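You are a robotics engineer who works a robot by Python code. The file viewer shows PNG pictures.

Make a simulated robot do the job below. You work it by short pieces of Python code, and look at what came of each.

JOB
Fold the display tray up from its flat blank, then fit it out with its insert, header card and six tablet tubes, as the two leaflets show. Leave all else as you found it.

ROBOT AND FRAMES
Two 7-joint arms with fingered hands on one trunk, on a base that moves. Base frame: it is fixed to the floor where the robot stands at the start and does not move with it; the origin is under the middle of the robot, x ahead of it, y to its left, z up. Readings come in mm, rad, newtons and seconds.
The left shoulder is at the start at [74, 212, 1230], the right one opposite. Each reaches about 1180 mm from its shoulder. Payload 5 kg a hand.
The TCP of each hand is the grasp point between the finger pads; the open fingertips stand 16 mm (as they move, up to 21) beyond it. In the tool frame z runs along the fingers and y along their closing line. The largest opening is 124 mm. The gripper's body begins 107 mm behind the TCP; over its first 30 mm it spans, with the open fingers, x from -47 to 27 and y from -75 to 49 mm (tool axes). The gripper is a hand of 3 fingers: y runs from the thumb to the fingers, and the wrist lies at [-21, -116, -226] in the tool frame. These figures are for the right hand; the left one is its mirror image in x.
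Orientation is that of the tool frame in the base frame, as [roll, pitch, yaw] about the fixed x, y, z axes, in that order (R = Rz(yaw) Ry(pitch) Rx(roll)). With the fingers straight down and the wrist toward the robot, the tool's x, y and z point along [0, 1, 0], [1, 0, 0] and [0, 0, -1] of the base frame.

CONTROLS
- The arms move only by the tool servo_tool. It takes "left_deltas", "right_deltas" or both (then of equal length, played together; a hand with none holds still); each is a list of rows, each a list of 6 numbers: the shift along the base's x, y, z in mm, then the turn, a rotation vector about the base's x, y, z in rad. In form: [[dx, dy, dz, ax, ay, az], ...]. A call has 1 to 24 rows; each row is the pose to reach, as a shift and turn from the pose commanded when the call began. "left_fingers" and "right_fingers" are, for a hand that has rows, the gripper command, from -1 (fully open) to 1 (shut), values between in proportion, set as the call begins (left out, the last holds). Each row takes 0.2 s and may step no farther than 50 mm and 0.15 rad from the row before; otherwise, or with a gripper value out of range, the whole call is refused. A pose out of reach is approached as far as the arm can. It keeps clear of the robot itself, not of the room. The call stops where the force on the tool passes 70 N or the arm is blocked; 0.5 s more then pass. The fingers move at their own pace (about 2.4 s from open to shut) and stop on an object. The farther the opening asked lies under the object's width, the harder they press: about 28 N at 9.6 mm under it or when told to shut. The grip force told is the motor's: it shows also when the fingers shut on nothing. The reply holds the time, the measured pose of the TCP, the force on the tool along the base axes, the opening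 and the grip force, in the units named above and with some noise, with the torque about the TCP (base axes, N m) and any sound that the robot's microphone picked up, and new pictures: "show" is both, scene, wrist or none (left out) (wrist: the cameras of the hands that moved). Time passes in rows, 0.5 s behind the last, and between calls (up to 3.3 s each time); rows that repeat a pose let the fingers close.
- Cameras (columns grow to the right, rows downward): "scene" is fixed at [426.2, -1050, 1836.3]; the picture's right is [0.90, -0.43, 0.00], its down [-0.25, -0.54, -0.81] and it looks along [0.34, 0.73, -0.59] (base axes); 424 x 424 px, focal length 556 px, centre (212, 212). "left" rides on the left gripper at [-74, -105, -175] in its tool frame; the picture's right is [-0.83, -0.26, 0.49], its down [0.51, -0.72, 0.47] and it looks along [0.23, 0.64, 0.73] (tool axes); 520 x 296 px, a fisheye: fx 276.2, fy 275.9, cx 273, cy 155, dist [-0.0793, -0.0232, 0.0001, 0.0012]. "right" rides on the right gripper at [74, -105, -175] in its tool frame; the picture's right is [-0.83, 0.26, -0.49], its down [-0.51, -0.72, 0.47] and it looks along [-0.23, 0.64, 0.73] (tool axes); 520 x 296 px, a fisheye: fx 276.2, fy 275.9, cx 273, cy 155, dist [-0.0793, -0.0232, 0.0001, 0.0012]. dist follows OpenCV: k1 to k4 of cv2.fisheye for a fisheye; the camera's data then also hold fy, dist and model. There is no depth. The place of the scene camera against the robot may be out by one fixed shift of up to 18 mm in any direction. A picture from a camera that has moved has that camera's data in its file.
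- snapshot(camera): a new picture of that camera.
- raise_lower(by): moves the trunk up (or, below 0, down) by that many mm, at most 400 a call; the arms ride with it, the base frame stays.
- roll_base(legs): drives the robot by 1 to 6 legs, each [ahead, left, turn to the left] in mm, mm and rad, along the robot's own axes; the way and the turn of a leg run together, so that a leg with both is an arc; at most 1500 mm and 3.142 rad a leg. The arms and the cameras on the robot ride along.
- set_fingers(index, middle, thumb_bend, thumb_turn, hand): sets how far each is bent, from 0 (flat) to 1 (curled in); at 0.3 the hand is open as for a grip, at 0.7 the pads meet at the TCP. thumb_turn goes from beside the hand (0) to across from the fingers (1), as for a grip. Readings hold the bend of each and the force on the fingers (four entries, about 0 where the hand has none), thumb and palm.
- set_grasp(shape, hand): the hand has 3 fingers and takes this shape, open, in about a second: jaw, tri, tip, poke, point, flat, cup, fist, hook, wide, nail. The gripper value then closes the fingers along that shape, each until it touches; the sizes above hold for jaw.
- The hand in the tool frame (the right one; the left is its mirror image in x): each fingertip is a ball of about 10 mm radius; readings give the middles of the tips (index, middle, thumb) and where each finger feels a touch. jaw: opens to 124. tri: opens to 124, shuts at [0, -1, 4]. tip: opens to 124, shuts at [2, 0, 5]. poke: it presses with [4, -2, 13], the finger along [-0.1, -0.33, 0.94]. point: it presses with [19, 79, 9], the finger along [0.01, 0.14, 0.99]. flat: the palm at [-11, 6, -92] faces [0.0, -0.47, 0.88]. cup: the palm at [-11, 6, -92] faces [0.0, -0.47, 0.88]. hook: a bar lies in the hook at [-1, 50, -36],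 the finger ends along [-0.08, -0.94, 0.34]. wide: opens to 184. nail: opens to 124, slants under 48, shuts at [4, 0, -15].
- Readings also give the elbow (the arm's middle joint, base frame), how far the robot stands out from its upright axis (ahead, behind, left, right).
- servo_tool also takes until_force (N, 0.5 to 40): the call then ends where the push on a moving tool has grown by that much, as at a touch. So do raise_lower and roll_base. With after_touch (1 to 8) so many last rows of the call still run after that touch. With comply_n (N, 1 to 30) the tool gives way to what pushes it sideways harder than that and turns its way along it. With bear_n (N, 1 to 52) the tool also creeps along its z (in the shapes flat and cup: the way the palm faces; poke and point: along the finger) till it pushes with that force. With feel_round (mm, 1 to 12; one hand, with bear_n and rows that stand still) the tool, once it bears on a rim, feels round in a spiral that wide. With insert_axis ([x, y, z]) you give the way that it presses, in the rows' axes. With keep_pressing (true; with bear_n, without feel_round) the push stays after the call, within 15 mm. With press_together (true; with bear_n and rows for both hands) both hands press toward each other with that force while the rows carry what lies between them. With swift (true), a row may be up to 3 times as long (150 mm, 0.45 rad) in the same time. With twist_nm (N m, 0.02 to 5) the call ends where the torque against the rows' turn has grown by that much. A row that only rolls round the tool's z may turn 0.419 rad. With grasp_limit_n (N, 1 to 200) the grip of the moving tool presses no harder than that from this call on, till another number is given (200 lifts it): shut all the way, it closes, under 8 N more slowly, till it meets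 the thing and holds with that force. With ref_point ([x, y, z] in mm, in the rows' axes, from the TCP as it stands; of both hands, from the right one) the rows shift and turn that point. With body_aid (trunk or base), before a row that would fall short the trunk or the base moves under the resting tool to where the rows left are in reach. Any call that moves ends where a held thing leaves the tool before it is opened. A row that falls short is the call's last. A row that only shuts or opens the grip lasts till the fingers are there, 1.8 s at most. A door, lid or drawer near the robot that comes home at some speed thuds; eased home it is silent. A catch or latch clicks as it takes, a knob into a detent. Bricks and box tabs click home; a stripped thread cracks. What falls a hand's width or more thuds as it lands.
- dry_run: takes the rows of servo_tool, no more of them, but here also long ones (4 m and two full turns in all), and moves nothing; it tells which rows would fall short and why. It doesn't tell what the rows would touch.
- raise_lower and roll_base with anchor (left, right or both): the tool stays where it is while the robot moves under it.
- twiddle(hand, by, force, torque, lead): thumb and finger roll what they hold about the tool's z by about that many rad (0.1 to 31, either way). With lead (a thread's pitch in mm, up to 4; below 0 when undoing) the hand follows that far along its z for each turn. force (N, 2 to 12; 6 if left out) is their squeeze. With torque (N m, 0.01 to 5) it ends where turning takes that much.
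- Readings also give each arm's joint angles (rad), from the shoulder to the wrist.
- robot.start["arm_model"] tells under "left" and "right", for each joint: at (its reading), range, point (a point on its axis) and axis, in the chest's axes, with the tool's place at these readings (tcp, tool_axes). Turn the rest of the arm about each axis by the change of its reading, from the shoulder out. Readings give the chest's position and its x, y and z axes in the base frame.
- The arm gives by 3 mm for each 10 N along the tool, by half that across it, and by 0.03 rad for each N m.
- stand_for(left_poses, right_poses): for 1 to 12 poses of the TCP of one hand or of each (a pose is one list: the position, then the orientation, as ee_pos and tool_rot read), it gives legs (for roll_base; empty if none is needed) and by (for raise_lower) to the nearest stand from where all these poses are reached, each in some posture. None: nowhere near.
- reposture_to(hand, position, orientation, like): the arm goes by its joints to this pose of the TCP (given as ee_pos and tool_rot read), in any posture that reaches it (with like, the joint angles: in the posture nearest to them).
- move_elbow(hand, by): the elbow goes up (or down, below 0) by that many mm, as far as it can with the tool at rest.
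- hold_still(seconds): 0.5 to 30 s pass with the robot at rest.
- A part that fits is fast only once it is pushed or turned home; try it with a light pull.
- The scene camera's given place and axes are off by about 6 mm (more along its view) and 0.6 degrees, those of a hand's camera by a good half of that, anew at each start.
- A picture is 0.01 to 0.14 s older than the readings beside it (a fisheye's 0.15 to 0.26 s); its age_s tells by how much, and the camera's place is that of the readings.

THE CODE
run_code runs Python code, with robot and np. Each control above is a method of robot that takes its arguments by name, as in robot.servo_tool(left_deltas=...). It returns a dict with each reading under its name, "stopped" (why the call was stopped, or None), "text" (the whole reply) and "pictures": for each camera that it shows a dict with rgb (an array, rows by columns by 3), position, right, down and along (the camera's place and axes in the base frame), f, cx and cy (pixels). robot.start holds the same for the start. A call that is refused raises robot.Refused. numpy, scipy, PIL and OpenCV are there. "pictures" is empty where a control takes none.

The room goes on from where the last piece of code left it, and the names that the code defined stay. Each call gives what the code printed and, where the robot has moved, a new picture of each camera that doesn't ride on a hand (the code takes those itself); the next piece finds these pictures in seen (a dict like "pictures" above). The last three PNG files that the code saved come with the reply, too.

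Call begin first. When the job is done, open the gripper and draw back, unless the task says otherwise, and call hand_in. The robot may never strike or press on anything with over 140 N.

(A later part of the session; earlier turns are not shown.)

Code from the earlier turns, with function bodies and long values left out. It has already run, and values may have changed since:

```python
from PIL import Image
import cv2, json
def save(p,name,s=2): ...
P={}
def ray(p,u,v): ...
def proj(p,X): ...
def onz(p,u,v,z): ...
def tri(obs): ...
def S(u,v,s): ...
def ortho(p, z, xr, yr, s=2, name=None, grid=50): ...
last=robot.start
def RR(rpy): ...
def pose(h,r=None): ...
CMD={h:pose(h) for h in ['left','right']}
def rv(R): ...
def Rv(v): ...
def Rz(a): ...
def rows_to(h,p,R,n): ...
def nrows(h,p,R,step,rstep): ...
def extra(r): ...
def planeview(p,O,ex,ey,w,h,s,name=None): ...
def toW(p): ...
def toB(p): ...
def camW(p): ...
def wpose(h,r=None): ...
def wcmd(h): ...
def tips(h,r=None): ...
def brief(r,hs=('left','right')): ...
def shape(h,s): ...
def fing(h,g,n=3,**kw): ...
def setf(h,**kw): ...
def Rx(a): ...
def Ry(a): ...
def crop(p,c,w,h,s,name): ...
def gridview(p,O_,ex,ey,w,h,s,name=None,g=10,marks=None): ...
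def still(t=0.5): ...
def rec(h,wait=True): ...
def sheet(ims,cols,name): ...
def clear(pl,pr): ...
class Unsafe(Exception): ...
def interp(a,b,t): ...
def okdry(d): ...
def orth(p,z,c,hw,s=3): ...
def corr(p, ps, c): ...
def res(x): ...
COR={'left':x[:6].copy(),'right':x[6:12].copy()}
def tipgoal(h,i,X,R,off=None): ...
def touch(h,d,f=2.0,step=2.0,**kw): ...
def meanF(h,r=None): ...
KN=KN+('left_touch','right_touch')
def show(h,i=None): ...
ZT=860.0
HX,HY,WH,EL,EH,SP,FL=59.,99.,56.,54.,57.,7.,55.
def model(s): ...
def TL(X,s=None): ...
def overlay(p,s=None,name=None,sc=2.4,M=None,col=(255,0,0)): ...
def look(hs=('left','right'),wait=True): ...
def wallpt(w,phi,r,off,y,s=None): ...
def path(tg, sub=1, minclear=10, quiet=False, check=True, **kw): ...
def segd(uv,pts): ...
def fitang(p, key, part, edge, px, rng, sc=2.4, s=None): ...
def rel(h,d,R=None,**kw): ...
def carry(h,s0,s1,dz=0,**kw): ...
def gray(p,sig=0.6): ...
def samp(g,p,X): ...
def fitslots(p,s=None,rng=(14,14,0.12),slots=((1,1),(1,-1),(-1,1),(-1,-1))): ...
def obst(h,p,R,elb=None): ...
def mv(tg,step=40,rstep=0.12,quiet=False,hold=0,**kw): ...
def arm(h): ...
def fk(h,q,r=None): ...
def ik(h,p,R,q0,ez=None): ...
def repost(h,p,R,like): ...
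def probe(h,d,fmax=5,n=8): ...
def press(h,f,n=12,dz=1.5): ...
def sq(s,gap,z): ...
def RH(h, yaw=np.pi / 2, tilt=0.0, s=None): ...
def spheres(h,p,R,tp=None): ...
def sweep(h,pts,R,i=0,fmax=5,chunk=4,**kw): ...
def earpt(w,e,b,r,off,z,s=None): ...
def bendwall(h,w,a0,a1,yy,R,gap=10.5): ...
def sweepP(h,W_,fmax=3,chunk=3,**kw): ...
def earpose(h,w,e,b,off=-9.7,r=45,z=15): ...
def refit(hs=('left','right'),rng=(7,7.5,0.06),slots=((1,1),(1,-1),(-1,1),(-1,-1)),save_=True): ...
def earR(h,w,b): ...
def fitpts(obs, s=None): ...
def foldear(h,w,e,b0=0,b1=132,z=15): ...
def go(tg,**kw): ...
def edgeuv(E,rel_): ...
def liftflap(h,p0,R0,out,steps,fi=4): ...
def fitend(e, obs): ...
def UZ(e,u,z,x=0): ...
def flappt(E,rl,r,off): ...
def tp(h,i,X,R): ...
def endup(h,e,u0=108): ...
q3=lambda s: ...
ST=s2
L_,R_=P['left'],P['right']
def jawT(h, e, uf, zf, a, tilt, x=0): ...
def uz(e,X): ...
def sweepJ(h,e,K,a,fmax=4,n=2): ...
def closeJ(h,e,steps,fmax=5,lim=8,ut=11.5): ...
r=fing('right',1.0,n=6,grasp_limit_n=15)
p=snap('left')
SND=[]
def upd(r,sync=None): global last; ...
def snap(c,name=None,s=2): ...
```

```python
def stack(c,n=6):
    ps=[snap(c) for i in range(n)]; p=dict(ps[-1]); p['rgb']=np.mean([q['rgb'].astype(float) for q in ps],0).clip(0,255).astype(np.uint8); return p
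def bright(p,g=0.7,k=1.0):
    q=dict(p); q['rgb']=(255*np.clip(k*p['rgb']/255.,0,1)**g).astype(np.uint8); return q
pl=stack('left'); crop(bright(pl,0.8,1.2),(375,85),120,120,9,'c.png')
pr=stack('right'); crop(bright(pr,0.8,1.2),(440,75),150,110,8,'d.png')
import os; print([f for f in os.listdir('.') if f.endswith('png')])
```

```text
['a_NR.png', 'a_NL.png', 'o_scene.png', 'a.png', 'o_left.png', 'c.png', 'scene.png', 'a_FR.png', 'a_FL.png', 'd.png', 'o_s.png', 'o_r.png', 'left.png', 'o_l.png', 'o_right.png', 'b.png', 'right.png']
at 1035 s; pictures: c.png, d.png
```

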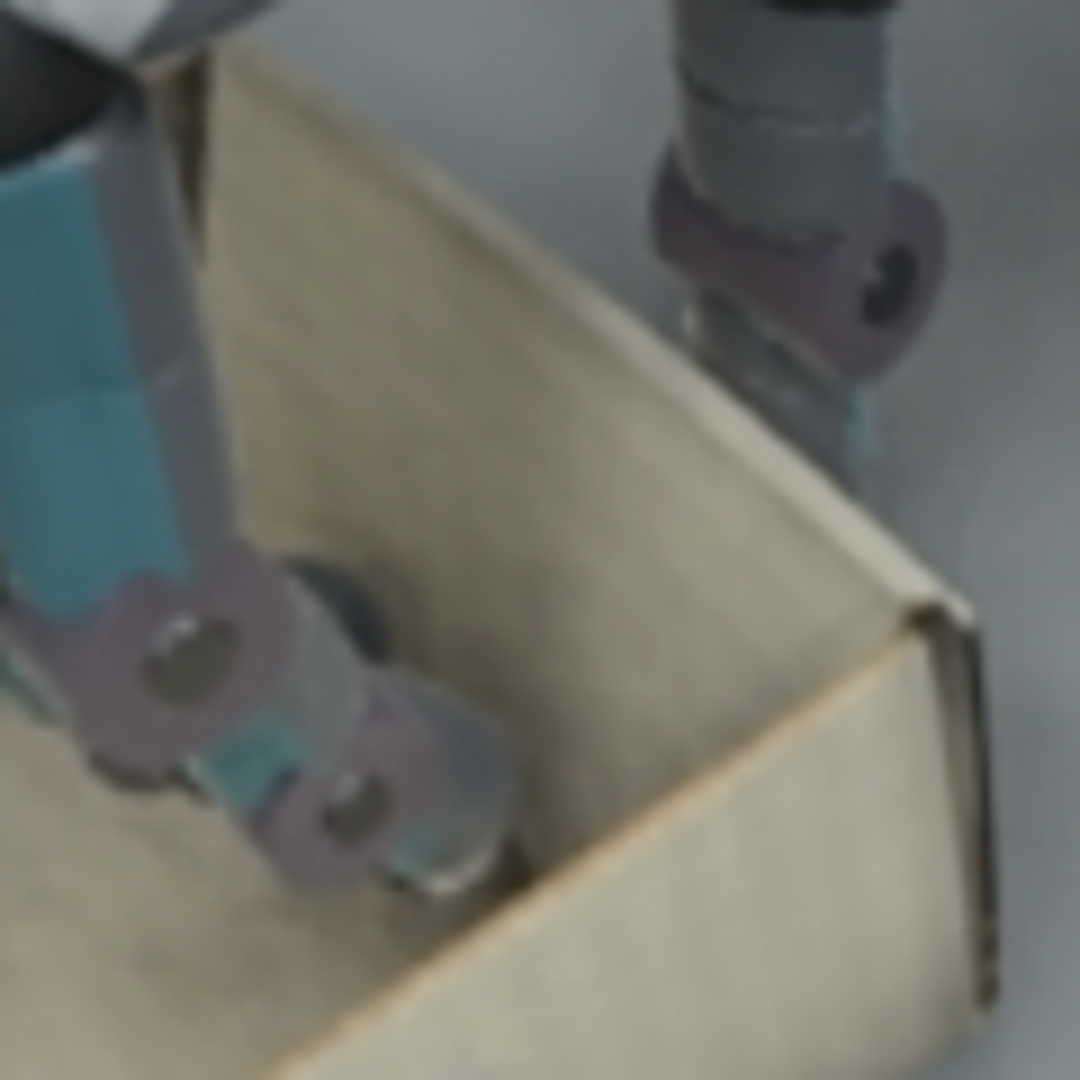

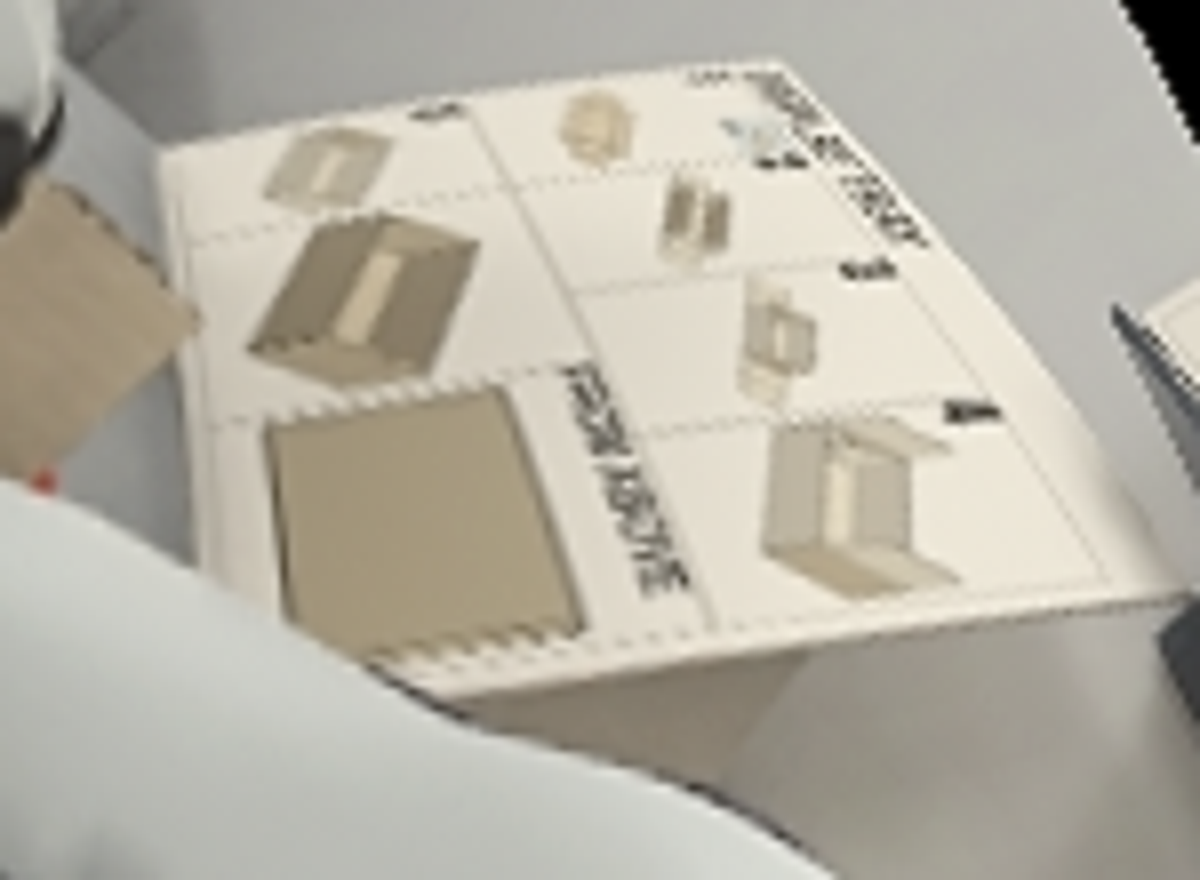

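```python
ok=closeJ('right','R',[(0.62,24,0),(0.74,23,0)],ut=13)
T=jawT('right','R',-13,23,12,0); go({'right':T},quiet=True,check=False)
r=fing('right',1.0,n=8,grasp_limit_n=10); still()
print(meanF('right').round(1),last['right_finger forces'],last.get('right_touch'),last['right_gripper_width'],[uz('R',t)[:2].round(1).tolist() for t in tips('right')])
pl=stack('left'); pr=stack('right')
from scipy.ndimage import map_coordinates
def prof(p,e,xs,us,z=57):
    g=p['rgb'].astype(float).mean(2); out=[]
    for x in xs:
        uv=proj(p,np.array([UZ(e,u,z,x) for u in us])); out.append(map_coordinates(g,[uv[:,1],uv[:,0]],order=3))
    return np.array(out)
us=np.arange(-16,10,0.5)
for nm,p,xs in (('L',pl,np.arange(-52,-20,2)),('R',pr,np.arange(-52,-20,2))):
    a=prof(p,'R',xs,us).mean(0); print(nm,'cam uz',uz('R',p['position']).round(1)); print(' '.join('%.1f:%d'%(u,v) for u,v in zip(us,a)))
crop(bright(pl,0.8,1.2),(405,95),50,50,20,'c.png'); crop(bright(pr,0.8,1.2),(245,165),70,60,16,'d.png')
```

```text
0.62 [[-22.5, 22.3], [-25.6, 22.6], [11.8, 25.0]] [ 0.2 -1.4  0.3] [0.5, 0.0, 0.1, 0.0, 1.9, 0.0] w 23.7 other [-0.3  1.6  3.8] 13.8
0.74 [[-15.7, 23.6], [-18.1, 23.8], [12.8, 25.9]] [ 0.7 -1.5  1. ] [0.8, 0.0, 0.0, 0.0, 1.9, 0.1] w 17.0 other [-0.5  1.1  2.6] 14.9
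[ 0.2 -2.   0.9] [4.1, 1.3, 0.1, 0.0, 7.8, 0.0] [[8.4, 4.1, 4.0], [-15.4, 4.6, 3.9], [0.7, -2.5, 2.7]] 6.9 [[-11.4, 23.7], [-12.8, 22.9], [9.5, 24.6]]
L cam uz [ -74.5  206.7 -164.2]
-16.0:48 -15.5:49 -15.0:50 -14.5:51 -14.0:52 -13.5:53 -13.0:54 -12.5:54 -12.0:55 -11.5:56 -11.0:58 -10.5:60 -10.0:62 -9.5:64 -9.0:65 -8.5:67 -8.0:69 -7.5:70 -7.0:70 -6.5:69 -6.0:67 -5.5:68 -5.0:75 -4.5:90 -4.0:107 -3.5:119 -3.0:123 -2.5:124 -2.0:125 -1.5:126 -1.0:125 -0.5:119 0.0:103 0.5:79 1.0:59 1.5:49 2.0:49 2.5:52 3.0:55 3.5:57 4.0:59 4.5:59 5.0:58 5.5:58 6.0:57 6.5:57 7.0:58 7.5:58 8.0:58 8.5:59 9.0:60 9.5:60
R cam uz [107.2 208.4 -76.7]
-16.0:91 -15.5:90 -15.0:89 -14.5:90 -14.0:90 -13.5:91 -13.0:90 -12.5:89 -12.0:88 -11.5:85 -11.0:84 -10.5:89 -10.0:101 -9.5:116 -9.0:126 -8.5:131 -8.0:132 -7.5:131 -7.0:131 -6.5:131 -6.0:130 -5.5:130 -5.0:131 -4.5:131 -4.0:131 -3.5:129 -3.0:122 -2.5:112 -2.0:99 -1.5:89 -1.0:85 -0.5:86 0.0:88 0.5:91 1.0:93 1.5:94 2.0:95 2.5:96 3.0:96 3.5:95 4.0:94 4.5:93 5.0:93 5.5:93 6.0:94 6.5:94 7.0:94 7.5:94 8.0:93 8.5:92 9.0:90 9.5:90
at 1040 s; pictures: scene, c.png, d.png
```

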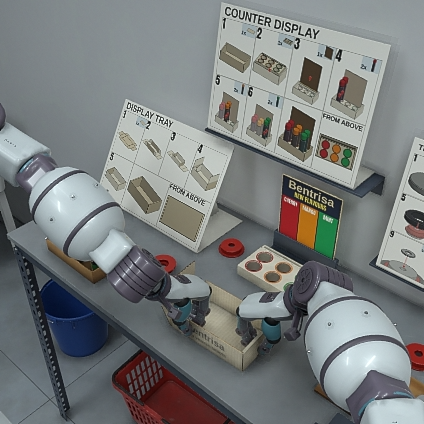

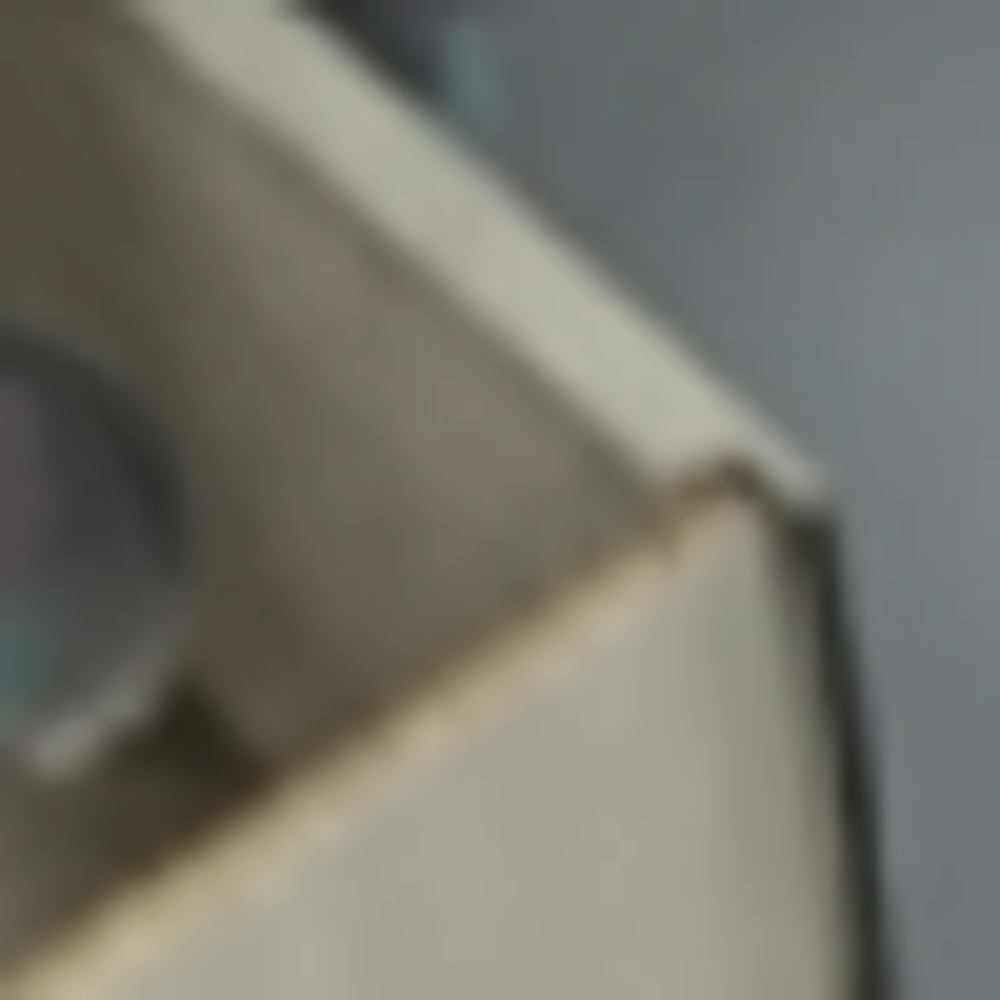

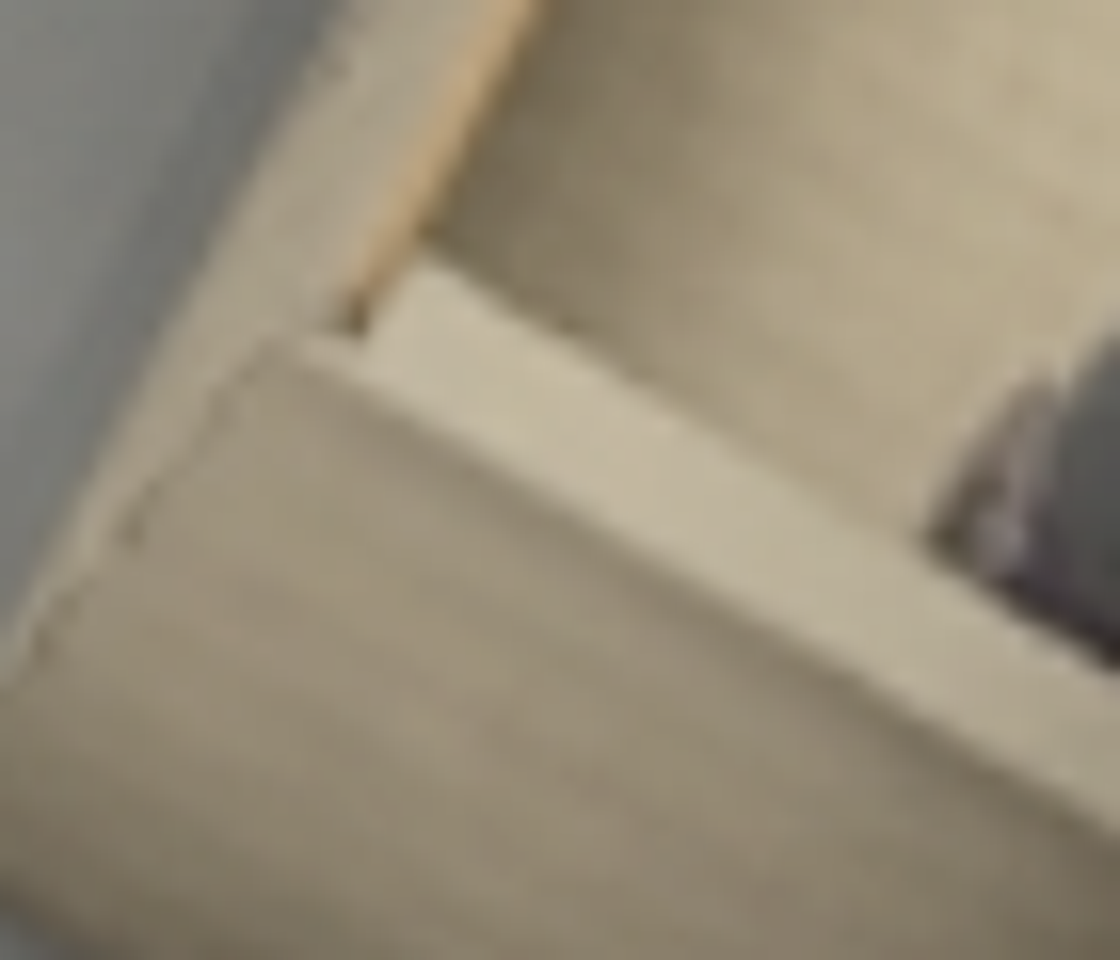

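```python
fing('right',1.0,n=3,grasp_limit_n=14)
n0=len(SND)
for k in range(7):
    rel('right',[0,0,-1.2],quiet=True,check=False); still(); F=meanF('right')
    print(F.round(1),last['right_finger forces'],last['right_gripper_width'],[uz('R',t)[:2].round(1).tolist() for t in tips('right')],meanF('left').round(1))
    if len(SND)>n0 or F[2]>14: break
pl=stack('left',3); pr=stack('right',3)
def band(p,e,xs):
    us=np.arange(-16,10,0.1); a=prof(p,e,xs,us).mean(0); d=np.gradient(a)
    return round(us[d.argmax()],1),round(us[d.argmin()],1)
print(band(pl,'R',np.arange(-52,-20,2)),band(pr,'R',np.arange(-52,-20,2)))
```

```text
[ 1.  -1.9  2. ] [6.4, 3.9, 0.0, 0.0, 11.7, 0.0] 7.3 [[-12.1, 22.5], [-12.1, 22.7], [9.5, 24.3]] [-0.3  1.5  2.9]
[-0.  -2.7  4.4] [6.4, 3.7, 0.0, 0.0, 13.1, 0.0] 7.3 [[-10.8, 23.9], [-12.1, 23.5], [9.6, 25.1]] [0.3 2.4 2.8]
[ 0.9 -2.5  6.1] [6.7, 4.0, 0.0, 0.0, 13.1, 0.0] 7.3 [[-10.6, 23.8], [-11.5, 24.4], [9.7, 25.0]] [0.5 2.4 2.4]
[ 0.8 -4.7  8.3] [6.1, 3.9, 0.0, 0.2, 14.5, 0.1] 7.7 [[-11.1, 23.5], [-11.4, 24.2], [9.2, 24.7]] [0.8 3.1 2.4]
[ 0.7 -5.6  9.9] [5.6, 4.0, 0.0, 0.0, 15.2, 0.1] 7.7 [[-11.3, 23.4], [-11.7, 24.4], [9.1, 24.6]] [0.2 3.3 2.2]
[ 1.4 -5.3 12.1] [6.1, 4.1, 0.0, 0.0, 15.2, 0.0] 7.7 [[-10.9, 21.1], [-12.7, 22.1], [9.4, 22.3]] [0.4 2.5 2. ]
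[-1.3 -5.3 14. ] [5.3, 4.8, 0.0, 0.0, 15.8, 0.0] 7.0 [[-11.1, 21.5], [-12.6, 21.9], [9.2, 23.1]] [1.2 2.9 1.3]
(np.float64(-4.5), np.float64(0.2)) (np.float64(-7.6), np.float64(-0.5))
at 1047 s; pictures: scene
```

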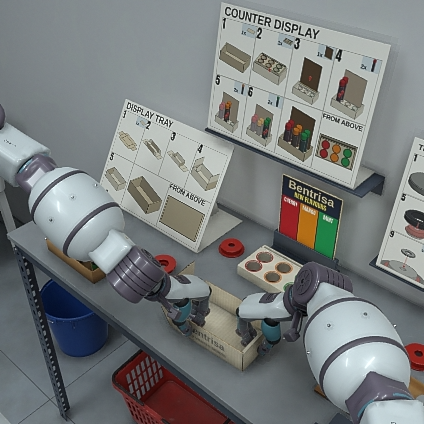

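```python
rel('right',[0,0,3.5],quiet=True,check=False); still(); print(meanF('right').round(1))
pl=stack('left',6)
def rect(p,e,z,ur,xr,s=12,k=1.6):
    us=np.arange(ur[0],ur[1],1/s); xs=np.arange(xr[1],xr[0],-1/s)
    U,X=np.meshgrid(us,xs); sg=1 if e=='L' else -1
    pts=np.stack([X,(HY+U)*sg,np.full_like(X,z)],-1).reshape(-1,3)@Rz(ST['yaw']).T+[ST['x'],ST['y'],ZT+1]
    uv=proj(p,pts).reshape(*U.shape,2).astype(np.float32)
    im=cv2.remap(p['rgb'],uv[...,0],uv[...,1],cv2.INTER_CUBIC); im=np.ascontiguousarray((255*np.clip(k*im/255.,0,1)**0.8).astype(np.uint8))
    for u in range(int(np.ceil(ur[0]/5))*5,int(ur[1]),5):
        c=int((u-ur[0])*s)
        for r0 in range(0,im.shape[0],30): im[r0:r0+4,c]=(255,0,0)
        cv2.putText(im,str(u),(c-10,12),0,0.4,(255,255,0),1)
    for x in range(int(np.ceil(xr[0]/10))*10,int(xr[1]),10): cv2.putText(im,str(x),(2,int((xr[1]-x)*s)+4),0,0.4,(0,255,255),1)
    return im
Image.fromarray(np.hstack([rect(L_,'R',1,(-25,15),(-30,65)),rect(pl,'R',1,(-25,15),(-30,65))])).save('c.png')
```

```text
[ 1.6 -4.4  8.6]
at 1048 s; pictures: scene, c.png
```

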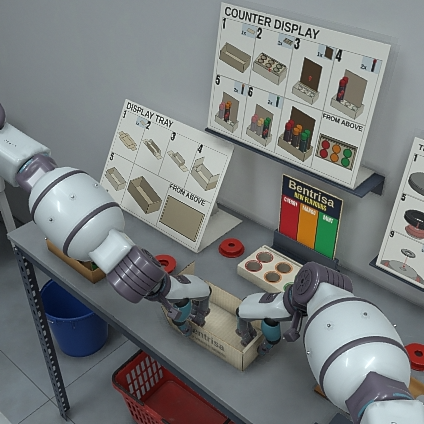

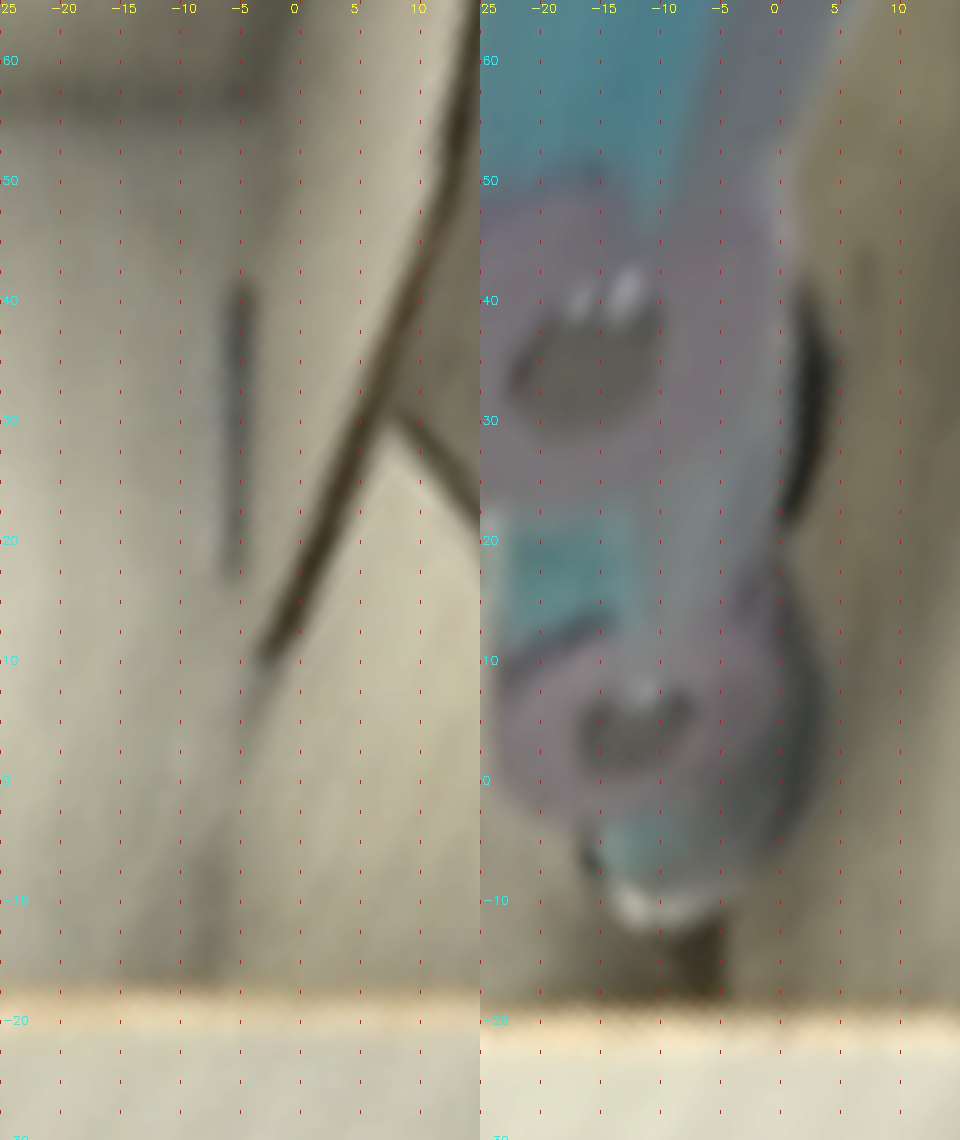

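```python
rel('right',[0,0,2.5],quiet=True,check=False); still(); print(meanF('right').round(1))
r=fing('right',1.0,n=3,grasp_limit_n=4); still(); print(last['right_finger forces'],last['right_gripper_width'])
ok=closeJ('right','R',[(0.7,22,0),(0.55,24,0),(0.3,28,0),(0.1,34,0)],ut=15)
still(); print(last['right_finger forces'])
p,R=wcmd('right'); r=go({'right':(p+[0,0,75],R)},step=8,quiet=True); brief(r,['right'])
look()
```

```text
[ 0.3 -3.5  4.5]
[1.0, 1.1, 0.1, 0.1, 3.7, 0.1] 6.0
0.7 [[-18.7, 21.6], [-19.2, 22.5], [18.0, 24.4]] [-0.2  0.2  0. ] [0.4, 0.1, 0.1, 0.0, 0.0, 0.0] w 16.8 other [0.2 0.2 3.6] 13.7
0.55 [[-29.5, 24.2], [-27.7, 25.8], [19.9, 27.3]] [ 0.   0.1 -0.2] [0.3, 0.2, 0.0, 0.0, 0.0, 0.1] w 27.9 other [-0.2 -0.   1.9] 14.0
0.3 [[-42.2, 27.0], [-43.1, 27.5], [21.8, 28.4]] [-0.2  0.1  1.4] [0.0, 0.1, 0.0, 0.0, 0.0, 0.0] w 43.4 other [-0.1 -0.2  2.9] 14.0
0.1 [[-57.8, 33.9], [-56.7, 33.6], [17.9, 35.6]] [-0.1 -0.4  0. ] [0.0, 0.0, 0.0, 0.0, 0.1, 0.0] w 54.5 other [-0.6 -0.2  2.1] 13.8
[0.1, 0.0, 0.1, 0.1, 0.1, 0.0]
t=1057.0 stop=None
 r p=[-29.3, -67.2, 974.8] F=[0.4, -0.1, -0.2] T=[-0.01, 0.01, -0.03] w=54.5 g=0.0 ff=[0.1, 0.0, 0.1, 0.0, 0.0, 0.0] tips=[[-39.0, -29.6, 969.9], [-16.7, -29.3, 969.3], [-26.7, -104.6, 971.6]]
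at 1058 s; pictures: scene, left.png, right.png
```

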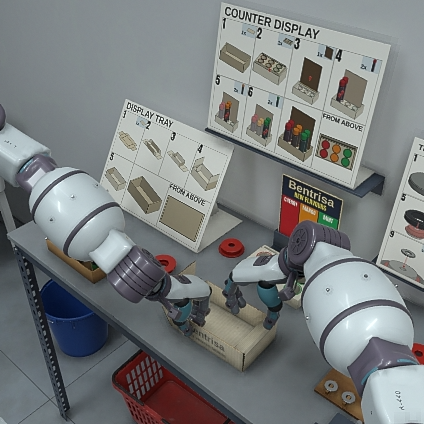

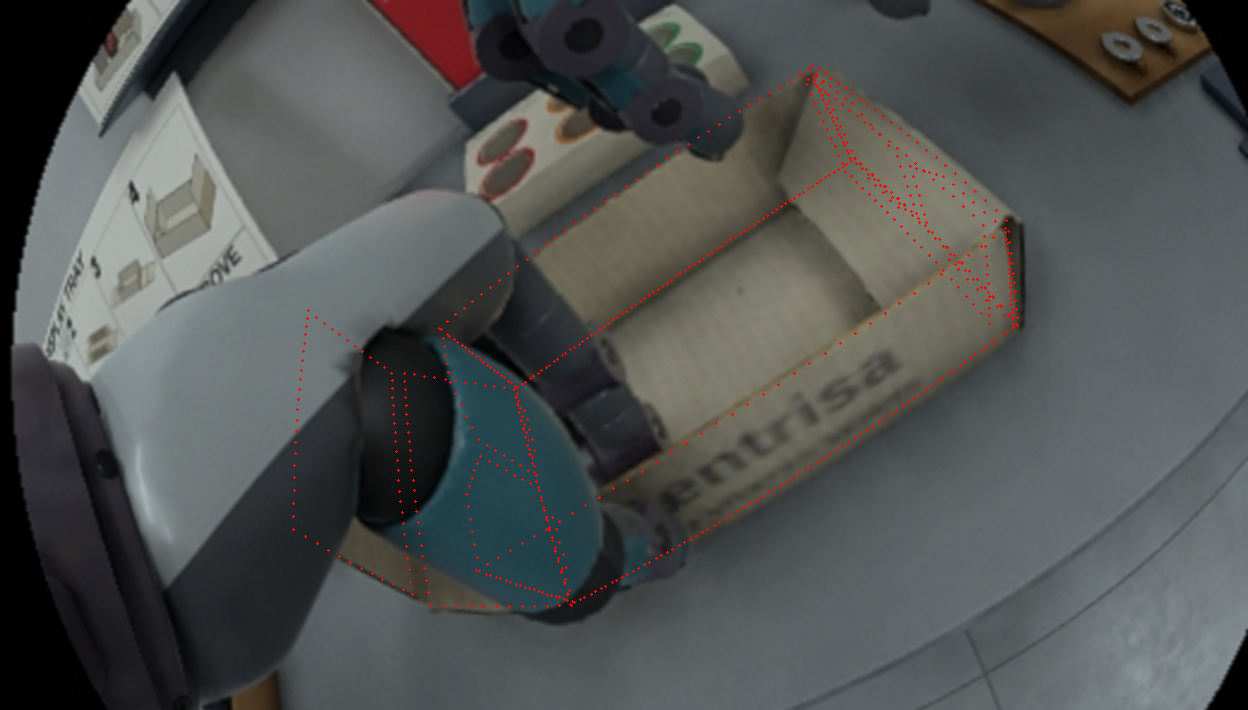

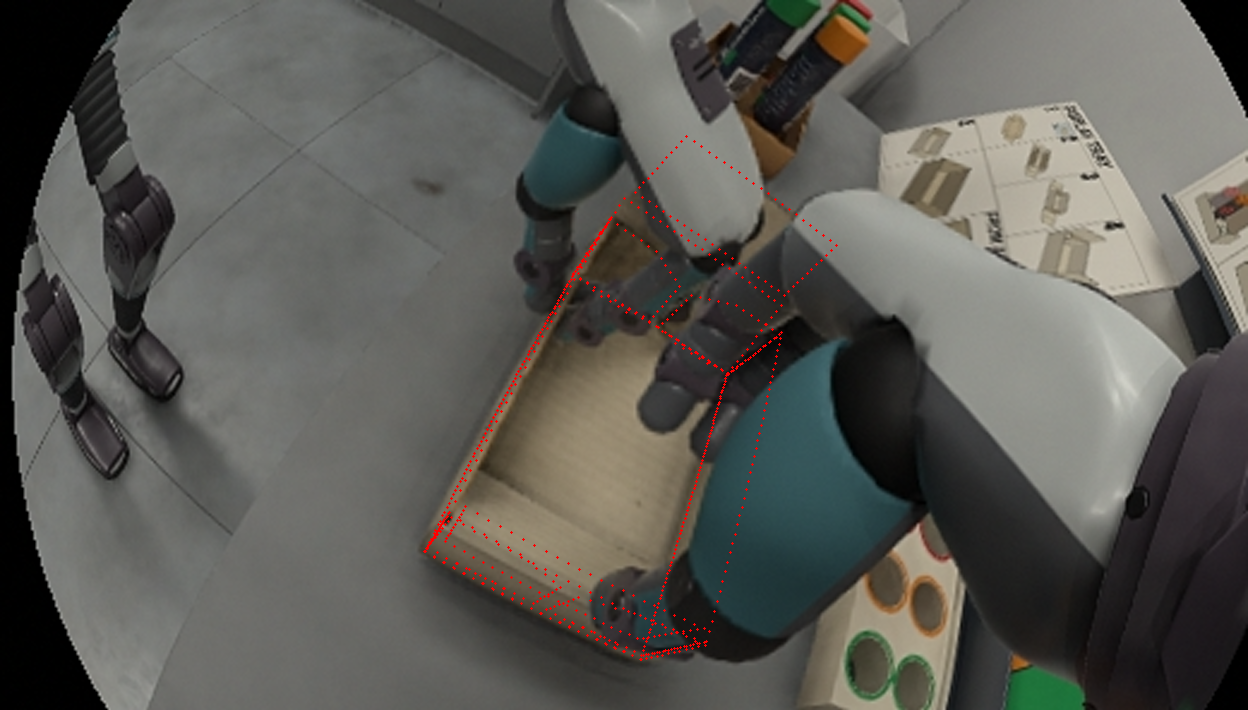

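```python
fitend('R',[(P['left'],(780,181),'Rf',1),(P['left'],(1020,222),'R',2),(P['right'],(480,466),'Rf',2)])
rel('right',[0,0,30],quiet=True,step=10)
shape('right','point'); still(1.5); print(last['right_fingertips'])
def thT(h,e,ut,zt,tilt,x=0):
    R=RH(h,np.pi/2,tilt); return (UZ(e,ut,zt,x)-R@TH_[h],R)
TH_={'right':np.array(last['right_fingertips'][2])}; IX_={'right':np.array(last['right_fingertips'][0])}
for k in [(14,110,0),(12,67,0.0),(2,67,0.1),(-1,67,0.4),(-1,67,0.62)]:
    T=thT('right','R',*k); print(k,obst('right',*T),clear(wcmd('left'),T),uz('R',T[0]+T[1]@IX_['right']).round())
go({'right':thT('right','R',13,110,0)},quiet=True,step=10)
r=go({'right':thT('right','R',13,80,0)},quiet=True,step=6); brief(r,['right'])
look()
```

```text
fit [ 86.4 139.9] [-2.4 -0.  -2.3 -3.2  0.7  3.1]
[[18.5, 78.3, -0.2], [-12.4, -9.1, -70.7], [22.7, 36.9, -33.8]]
(14, 110, 0) (131.9713700802736, 'fore130', 'jig') (np.float64(76.80751982127668), 'mcp1', 'mid0') [-27.  76.   4.]
(12, 67, 0.0) (102.05482713766992, 'fore130', 'jig') (np.float64(81.59549475283681), 'mid0', 'mid0') [-29.  33.   4.]
(2, 67, 0.1) (115.36662370067475, 'fore190', 'jig') (np.float64(70.94826818384945), 'mid0', 'mid0') [-36.  29.   4.]
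(-1, 67, 0.4) (138.84285493855364, 'fore190', 'jig') (np.float64(65.61468200728856), 'mcp1', 'mcp1') [-26.  20.   4.]
(-1, 67, 0.62) (151.97181688775228, 'wrist', 'shelf') (np.float64(56.72238757523105), 'mcp1', 'mcp1') [-15.  16.   4.]
t=1065.6 stop=None
 r p=[1.3, -135.8, 906.1] F=[-0.3, 1.0, -0.3] T=[0.02, 0.01, -0.03] w=119.1 g=0.2 ff=[0.2, 0.0, 0.0, 0.0, 0.1, 0.0] tips=[[-22.7, -59.0, 906.2], [14.1, -144.0, 976.8], [-24.1, -100.6, 939.8]]
at 1066 s; pictures: scene, left.png, right.png
```

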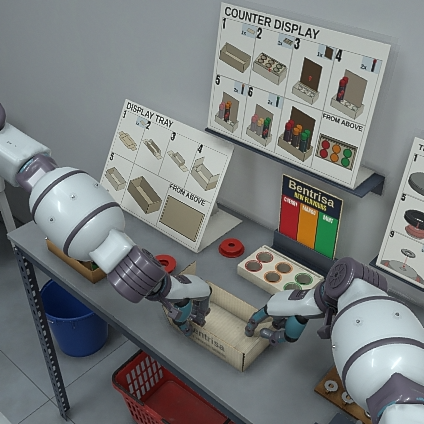

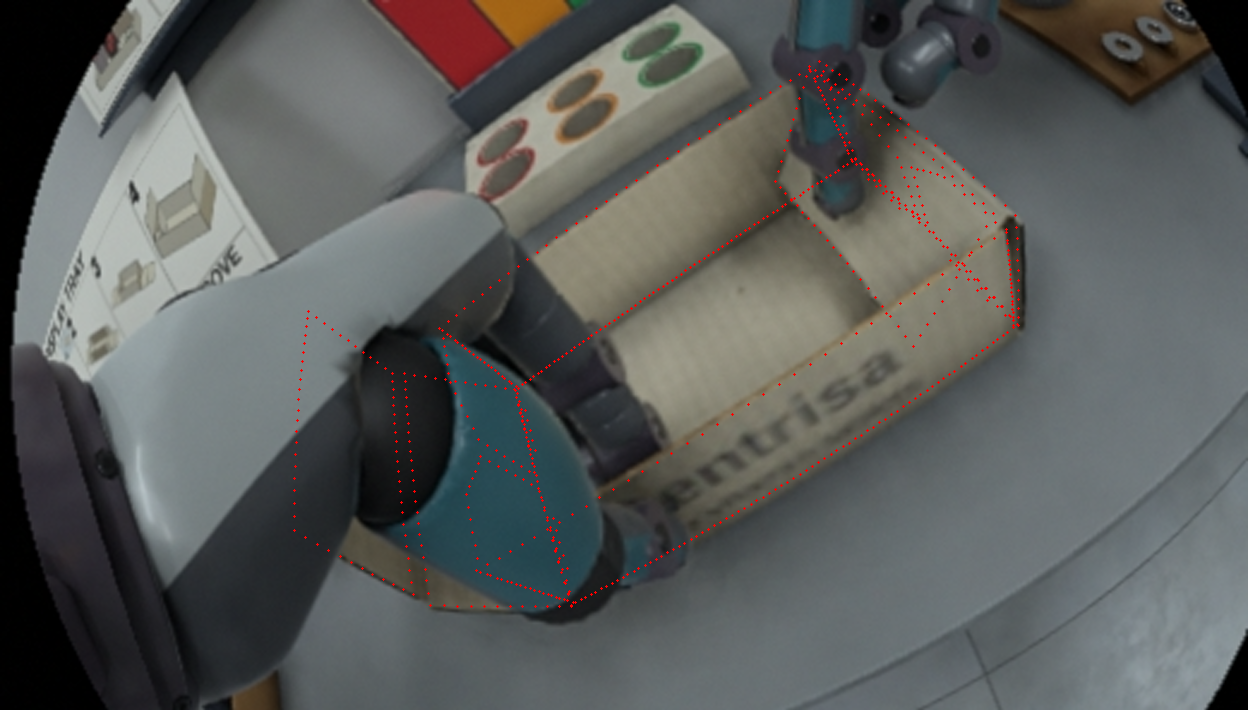

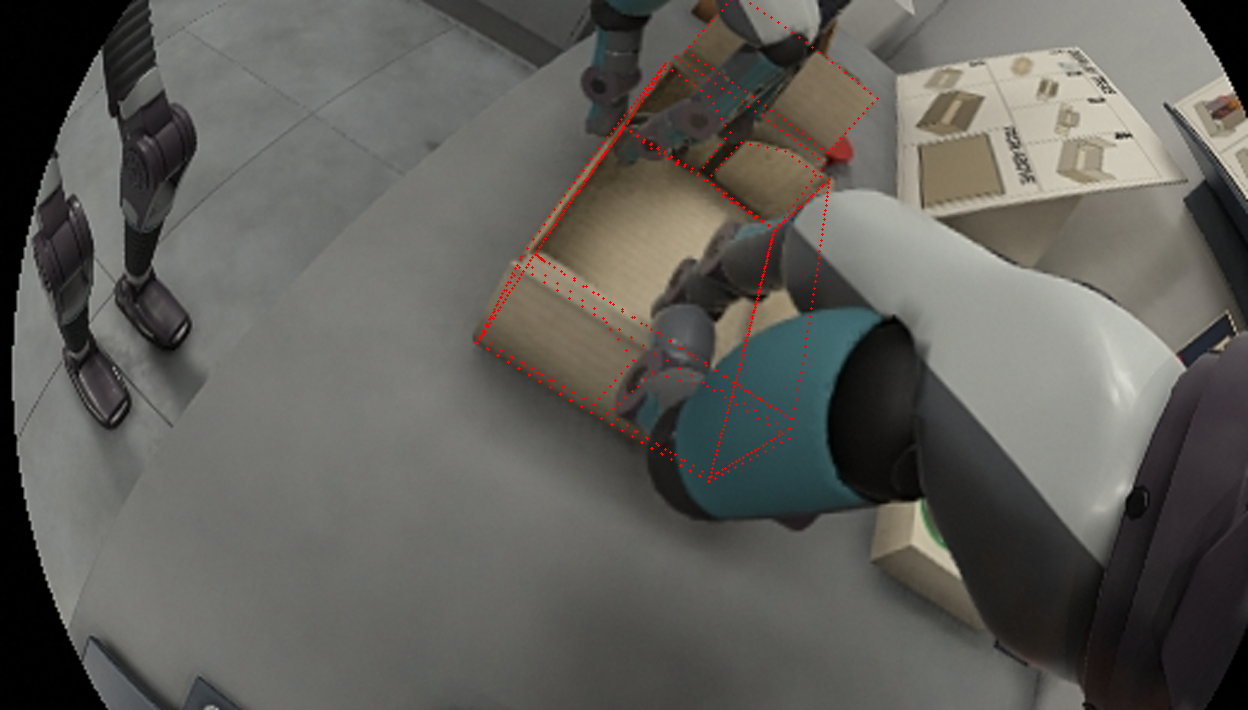

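```python
def stepT(h,e,K,fmax=9,x=0,stop_on_sound=True):
    o='left' if h=='right' else 'right'; n0=len(SND)
    for k in K:
        T=thT(h,e,*k,x=x); go({h:T},quiet=True,check=False,step=5,rstep=0.05); still()
        p,R=wpose(h); tc=[None if t is None else uz(e,p+R@np.array(t)).round(1).tolist() for t in (last.get(h+'_touch') or [])]
        F=meanF(h); print(k,[uz(e,t)[:2].round(1).tolist() for t in tips(h)[[0,2]]],F.round(1),last[h+'_finger forces'],tc,meanF(o).round(1))
        if np.linalg.norm(F)>fmax: print('HALT'); return False
        if stop_on_sound and len(SND)>n0: print('SOUND'); return False
    return True
stepT('right','R',[(8,75,0.03),(2,74,0.1),(0,72,0.14),(-1,70,0.17),(-1,68,0.2),(-1,66,0.2),(-1,64,0.2)],fmax=5)
pl=stack('left',3); crop(bright(pl,0.8,1.2),(375,75),120,120,9,'c.png')
```

```text
(8, 75, 0.03) [[-31.4, 38.5], [8.6, 73.7]] [0.4 0.3 0.1] [0.2, 0.0, 0.1, 0.0, 0.1, 0.0] [] [-0.  -0.   2.5]
(2, 74, 0.1) [[-35.8, 35.6], [1.9, 73.4]] [-0.3 -0.2  0.5] [0.2, 0.0, 0.0, 0.0, 0.0, 0.0] [] [0.2 0.1 2.1]
(0, 72, 0.14) [[-36.4, 33.0], [-0.7, 71.5]] [ 0.1 -0.1  3.3] [0.0, 0.1, 0.0, 0.1, 3.0, 0.0] [None, None, [2.2, 62.4, 1.1]] [0.5 0.3 2.2]
(-1, 70, 0.17) [[-36.6, 31.0], [-0.9, 70.6]] [0.6 0.3 4.7] [0.1, 0.1, 0.0, 0.1, 5.4, 0.0] [None, None, [1.7, 59.7, -2.3]] [ 0.4 -0.3  2.3]
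(-1, 68, 0.2) [[-36.5, 31.3], [-2.1, 71.3]] [-1.   0.4  8.4] [0.0, 0.1, 0.1, 0.1, 8.2, 0.1] [None, None, [1.9, 61.7, -0.4]] [ 0.6 -0.4  1.7]
HALT
at 1073 s; pictures: scene, c.png
```

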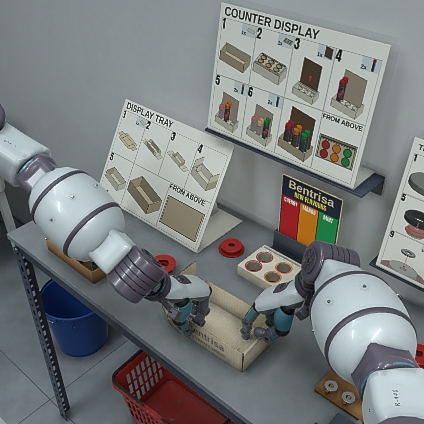

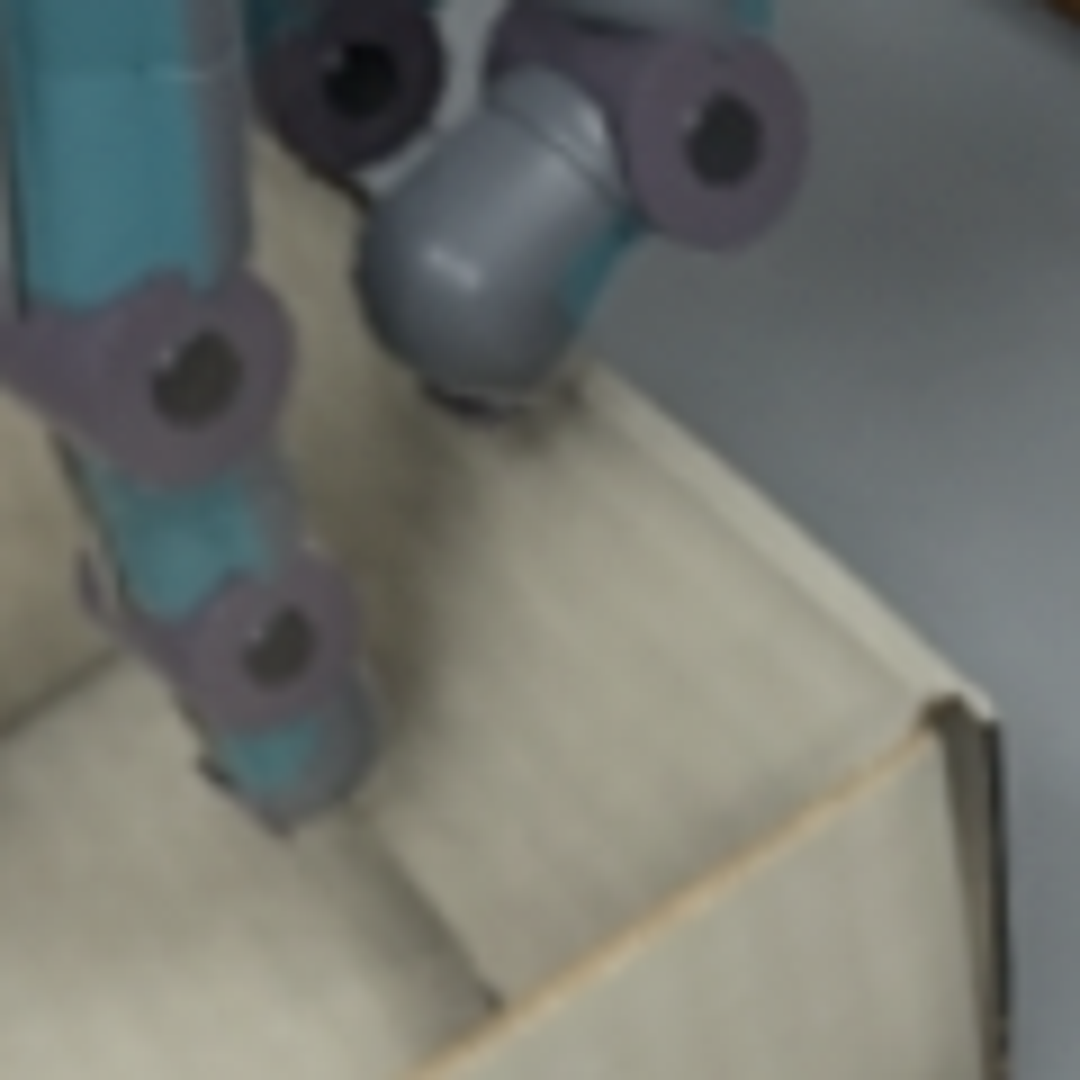

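```python
xs=np.arange(-52,-25,2)
print(band(pl,'R',xs))
stepT('right','R',[(-3,68,0.22),(-4,68,0.28),(-4,68,0.34),(-4,68,0.40),(-4,68,0.46)],fmax=13)
pl=stack('left',3); pr=stack('right',3); print(band(pl,'R',xs),band(pr,'R',xs),uz('R',pr['position']).round()); crop(bright(pl,0.8,1.2),(375,75),120,120,9,'c.png')
```

```text
(np.float64(-1.4), np.float64(2.7))
(-3, 68, 0.22) [[-37.4, 28.0], [-3.9, 68.7]] [0.4 0.2 9.3] [0.1, 0.0, 0.0, 0.0, 9.2, 0.0] [None, None, [-0.2, 58.1, -3.4]] [0.8 0.  1.6]
(-4, 68, 0.28) [[-35.9, 26.3], [-3.9, 68.7]] [0.4 1.  7.7] [0.0, 0.1, 0.0, 0.0, 7.5, 0.0] [None, None, [0.5, 59.6, -1.7]] [0.2 0.5 2.3]
(-4, 68, 0.34) [[-32.7, 25.1], [-4.3, 69.5]] [-0.4  0.5  8.5] [0.0, 0.0, 0.0, 0.0, 8.3, 0.1] [None, None, [0.6, 60.4, -1.6]] [0.4 0.8 1.5]
(-4, 68, 0.4) [[-30.6, 21.8], [-6.1, 67.6]] [0.6 3.  6.6] [0.3, 0.0, 0.0, 0.0, 7.0, 0.0] [[-22.2, 18.2, 2.8], None, [0.4, 58.4, -0.7]] [-0.5  0.4  2.4]
(-4, 68, 0.46) [[-27.9, 19.0], [-4.4, 66.5]] [-0.   2.8  6.2] [0.4, 0.0, 0.1, 0.0, 6.8, 0.0] [[-18.2, 15.8, 1.5], None, [1.3, 58.0, -2.7]] [ 1.4 -2.1  3.1]
(np.float64(-1.8), np.float64(2.8)) (np.float64(-9.9), np.float64(3.1)) [ 61. 265. -52.]
at 1080 s; pictures: scene, c.png
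```

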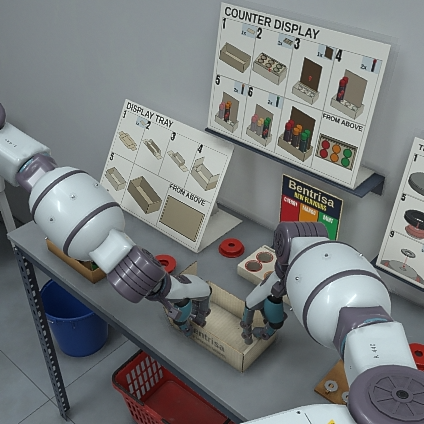

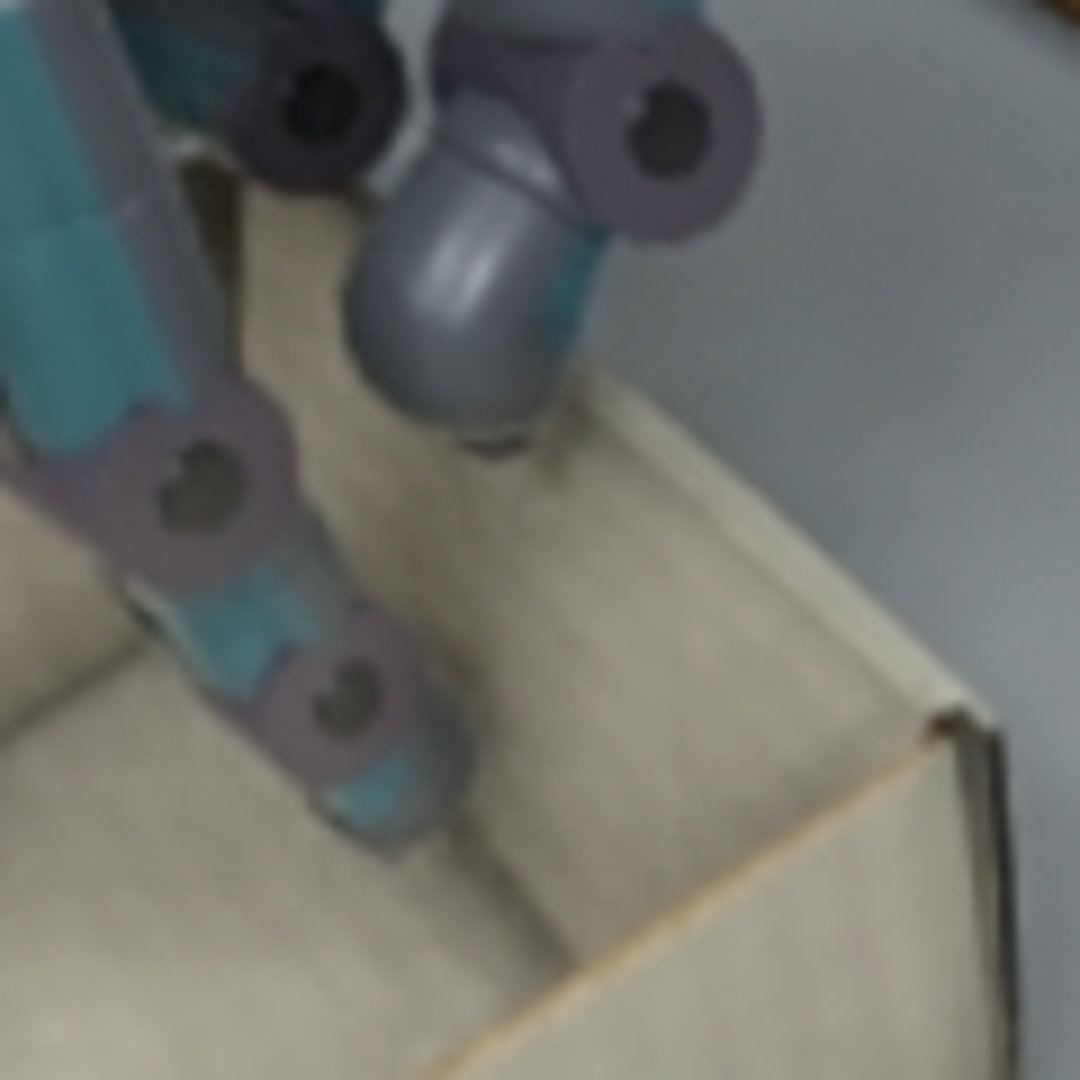

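```python
stepT('right','R',[(-3,72,0.46),(1,72,0.46),(1,69,0.46),(0,68,0.48),(0,68,0.51),(0,68,0.54),(0,68,0.57),(0,68,0.60),(0,68,0.63)],fmax=13)
pl=stack('left',3); print(band(pl,'R',xs)); crop(bright(pl,0.8,1.2),(375,75),120,120,9,'c.png')
```

```text
(-3, 72, 0.46) [[-25.2, 22.6], [-1.9, 68.7]] [-0.7  3.2  1.5] [0.5, 0.0, 0.0, 0.0, 2.5, 0.0] [[-16.7, 18.3, 3.8], None, [3.5, 58.9, 2.2]] [ 0.7 -2.3  3. ]
(1, 72, 0.46) [[-22.0, 23.9], [0.9, 70.7]] [-0.2  2.6  2.7] [0.4, 0.0, 0.0, 0.1, 3.4, 0.1] [[-12.4, 21.6, 1.9], None, [1.3, 60.3, 2.9]] [ 0.8 -2.5  2.7]
(1, 69, 0.46) [[-20.9, 23.8], [0.7, 70.4]] [1.1 2.1 8.1] [0.3, 0.1, 0.0, 0.0, 8.4, 0.1] [[-13.3, 20.7, 2.2], None, [1.4, 60.2, 3.1]] [ 1.2 -2.7  3.5]
(0, 68, 0.48) [[-20.5, 23.4], [0.2, 69.9]] [0.3 1.2 9.7] [0.0, 0.0, 0.0, 0.0, 9.3, 0.0] [None, None, [0.5, 59.5, 2.4]] [ 1.2 -2.3  3.1]
(0, 68, 0.51) [[-20.7, 22.3], [-1.9, 70.0]] [-0.   2.7  9.7] [0.1, 0.0, 0.0, 0.0, 9.6, 0.0] [None, None, [-0.4, 58.9, 2.3]] [ 1.6 -2.2  3.2]
(0, 68, 0.54) [[-19.6, 22.2], [-1.5, 69.7]] [-0.3  3.8  6.9] [0.3, 0.0, 0.1, 0.0, 7.6, 0.1] [[-10.9, 18.5, 1.5], None, [1.3, 59.3, 1.5]] [ 1.  -2.6  2.9]
(0, 68, 0.57) [[-18.4, 20.2], [-1.3, 69.9]] [1.7 3.  7.9] [0.2, 0.1, 0.1, 0.1, 8.3, 0.0] [None, None, [1.3, 59.4, 2.7]] [ 0.5 -2.7  3. ]
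(0, 68, 0.6) [[-18.6, 19.6], [-2.4, 69.9]] [1.6 4.  7.3] [0.3, 0.1, 0.0, 0.0, 8.2, 0.1] [[-8.2, 18.4, 1.7], None, [-0.2, 59.1, 1.7]] [ 1.  -2.8  2.9]
(0, 68, 0.63) [[-16.6, 17.7], [-2.8, 68.8]] [0.7 3.8 8. ] [0.2, 0.0, 0.0, 0.1, 8.7, 0.0] [None, None, [-0.2, 58.6, 2.8]] [ 1.1 -2.5  2.6]
(np.float64(-3.4), np.float64(2.0))
at 1091 s; pictures: scene, c.png
```

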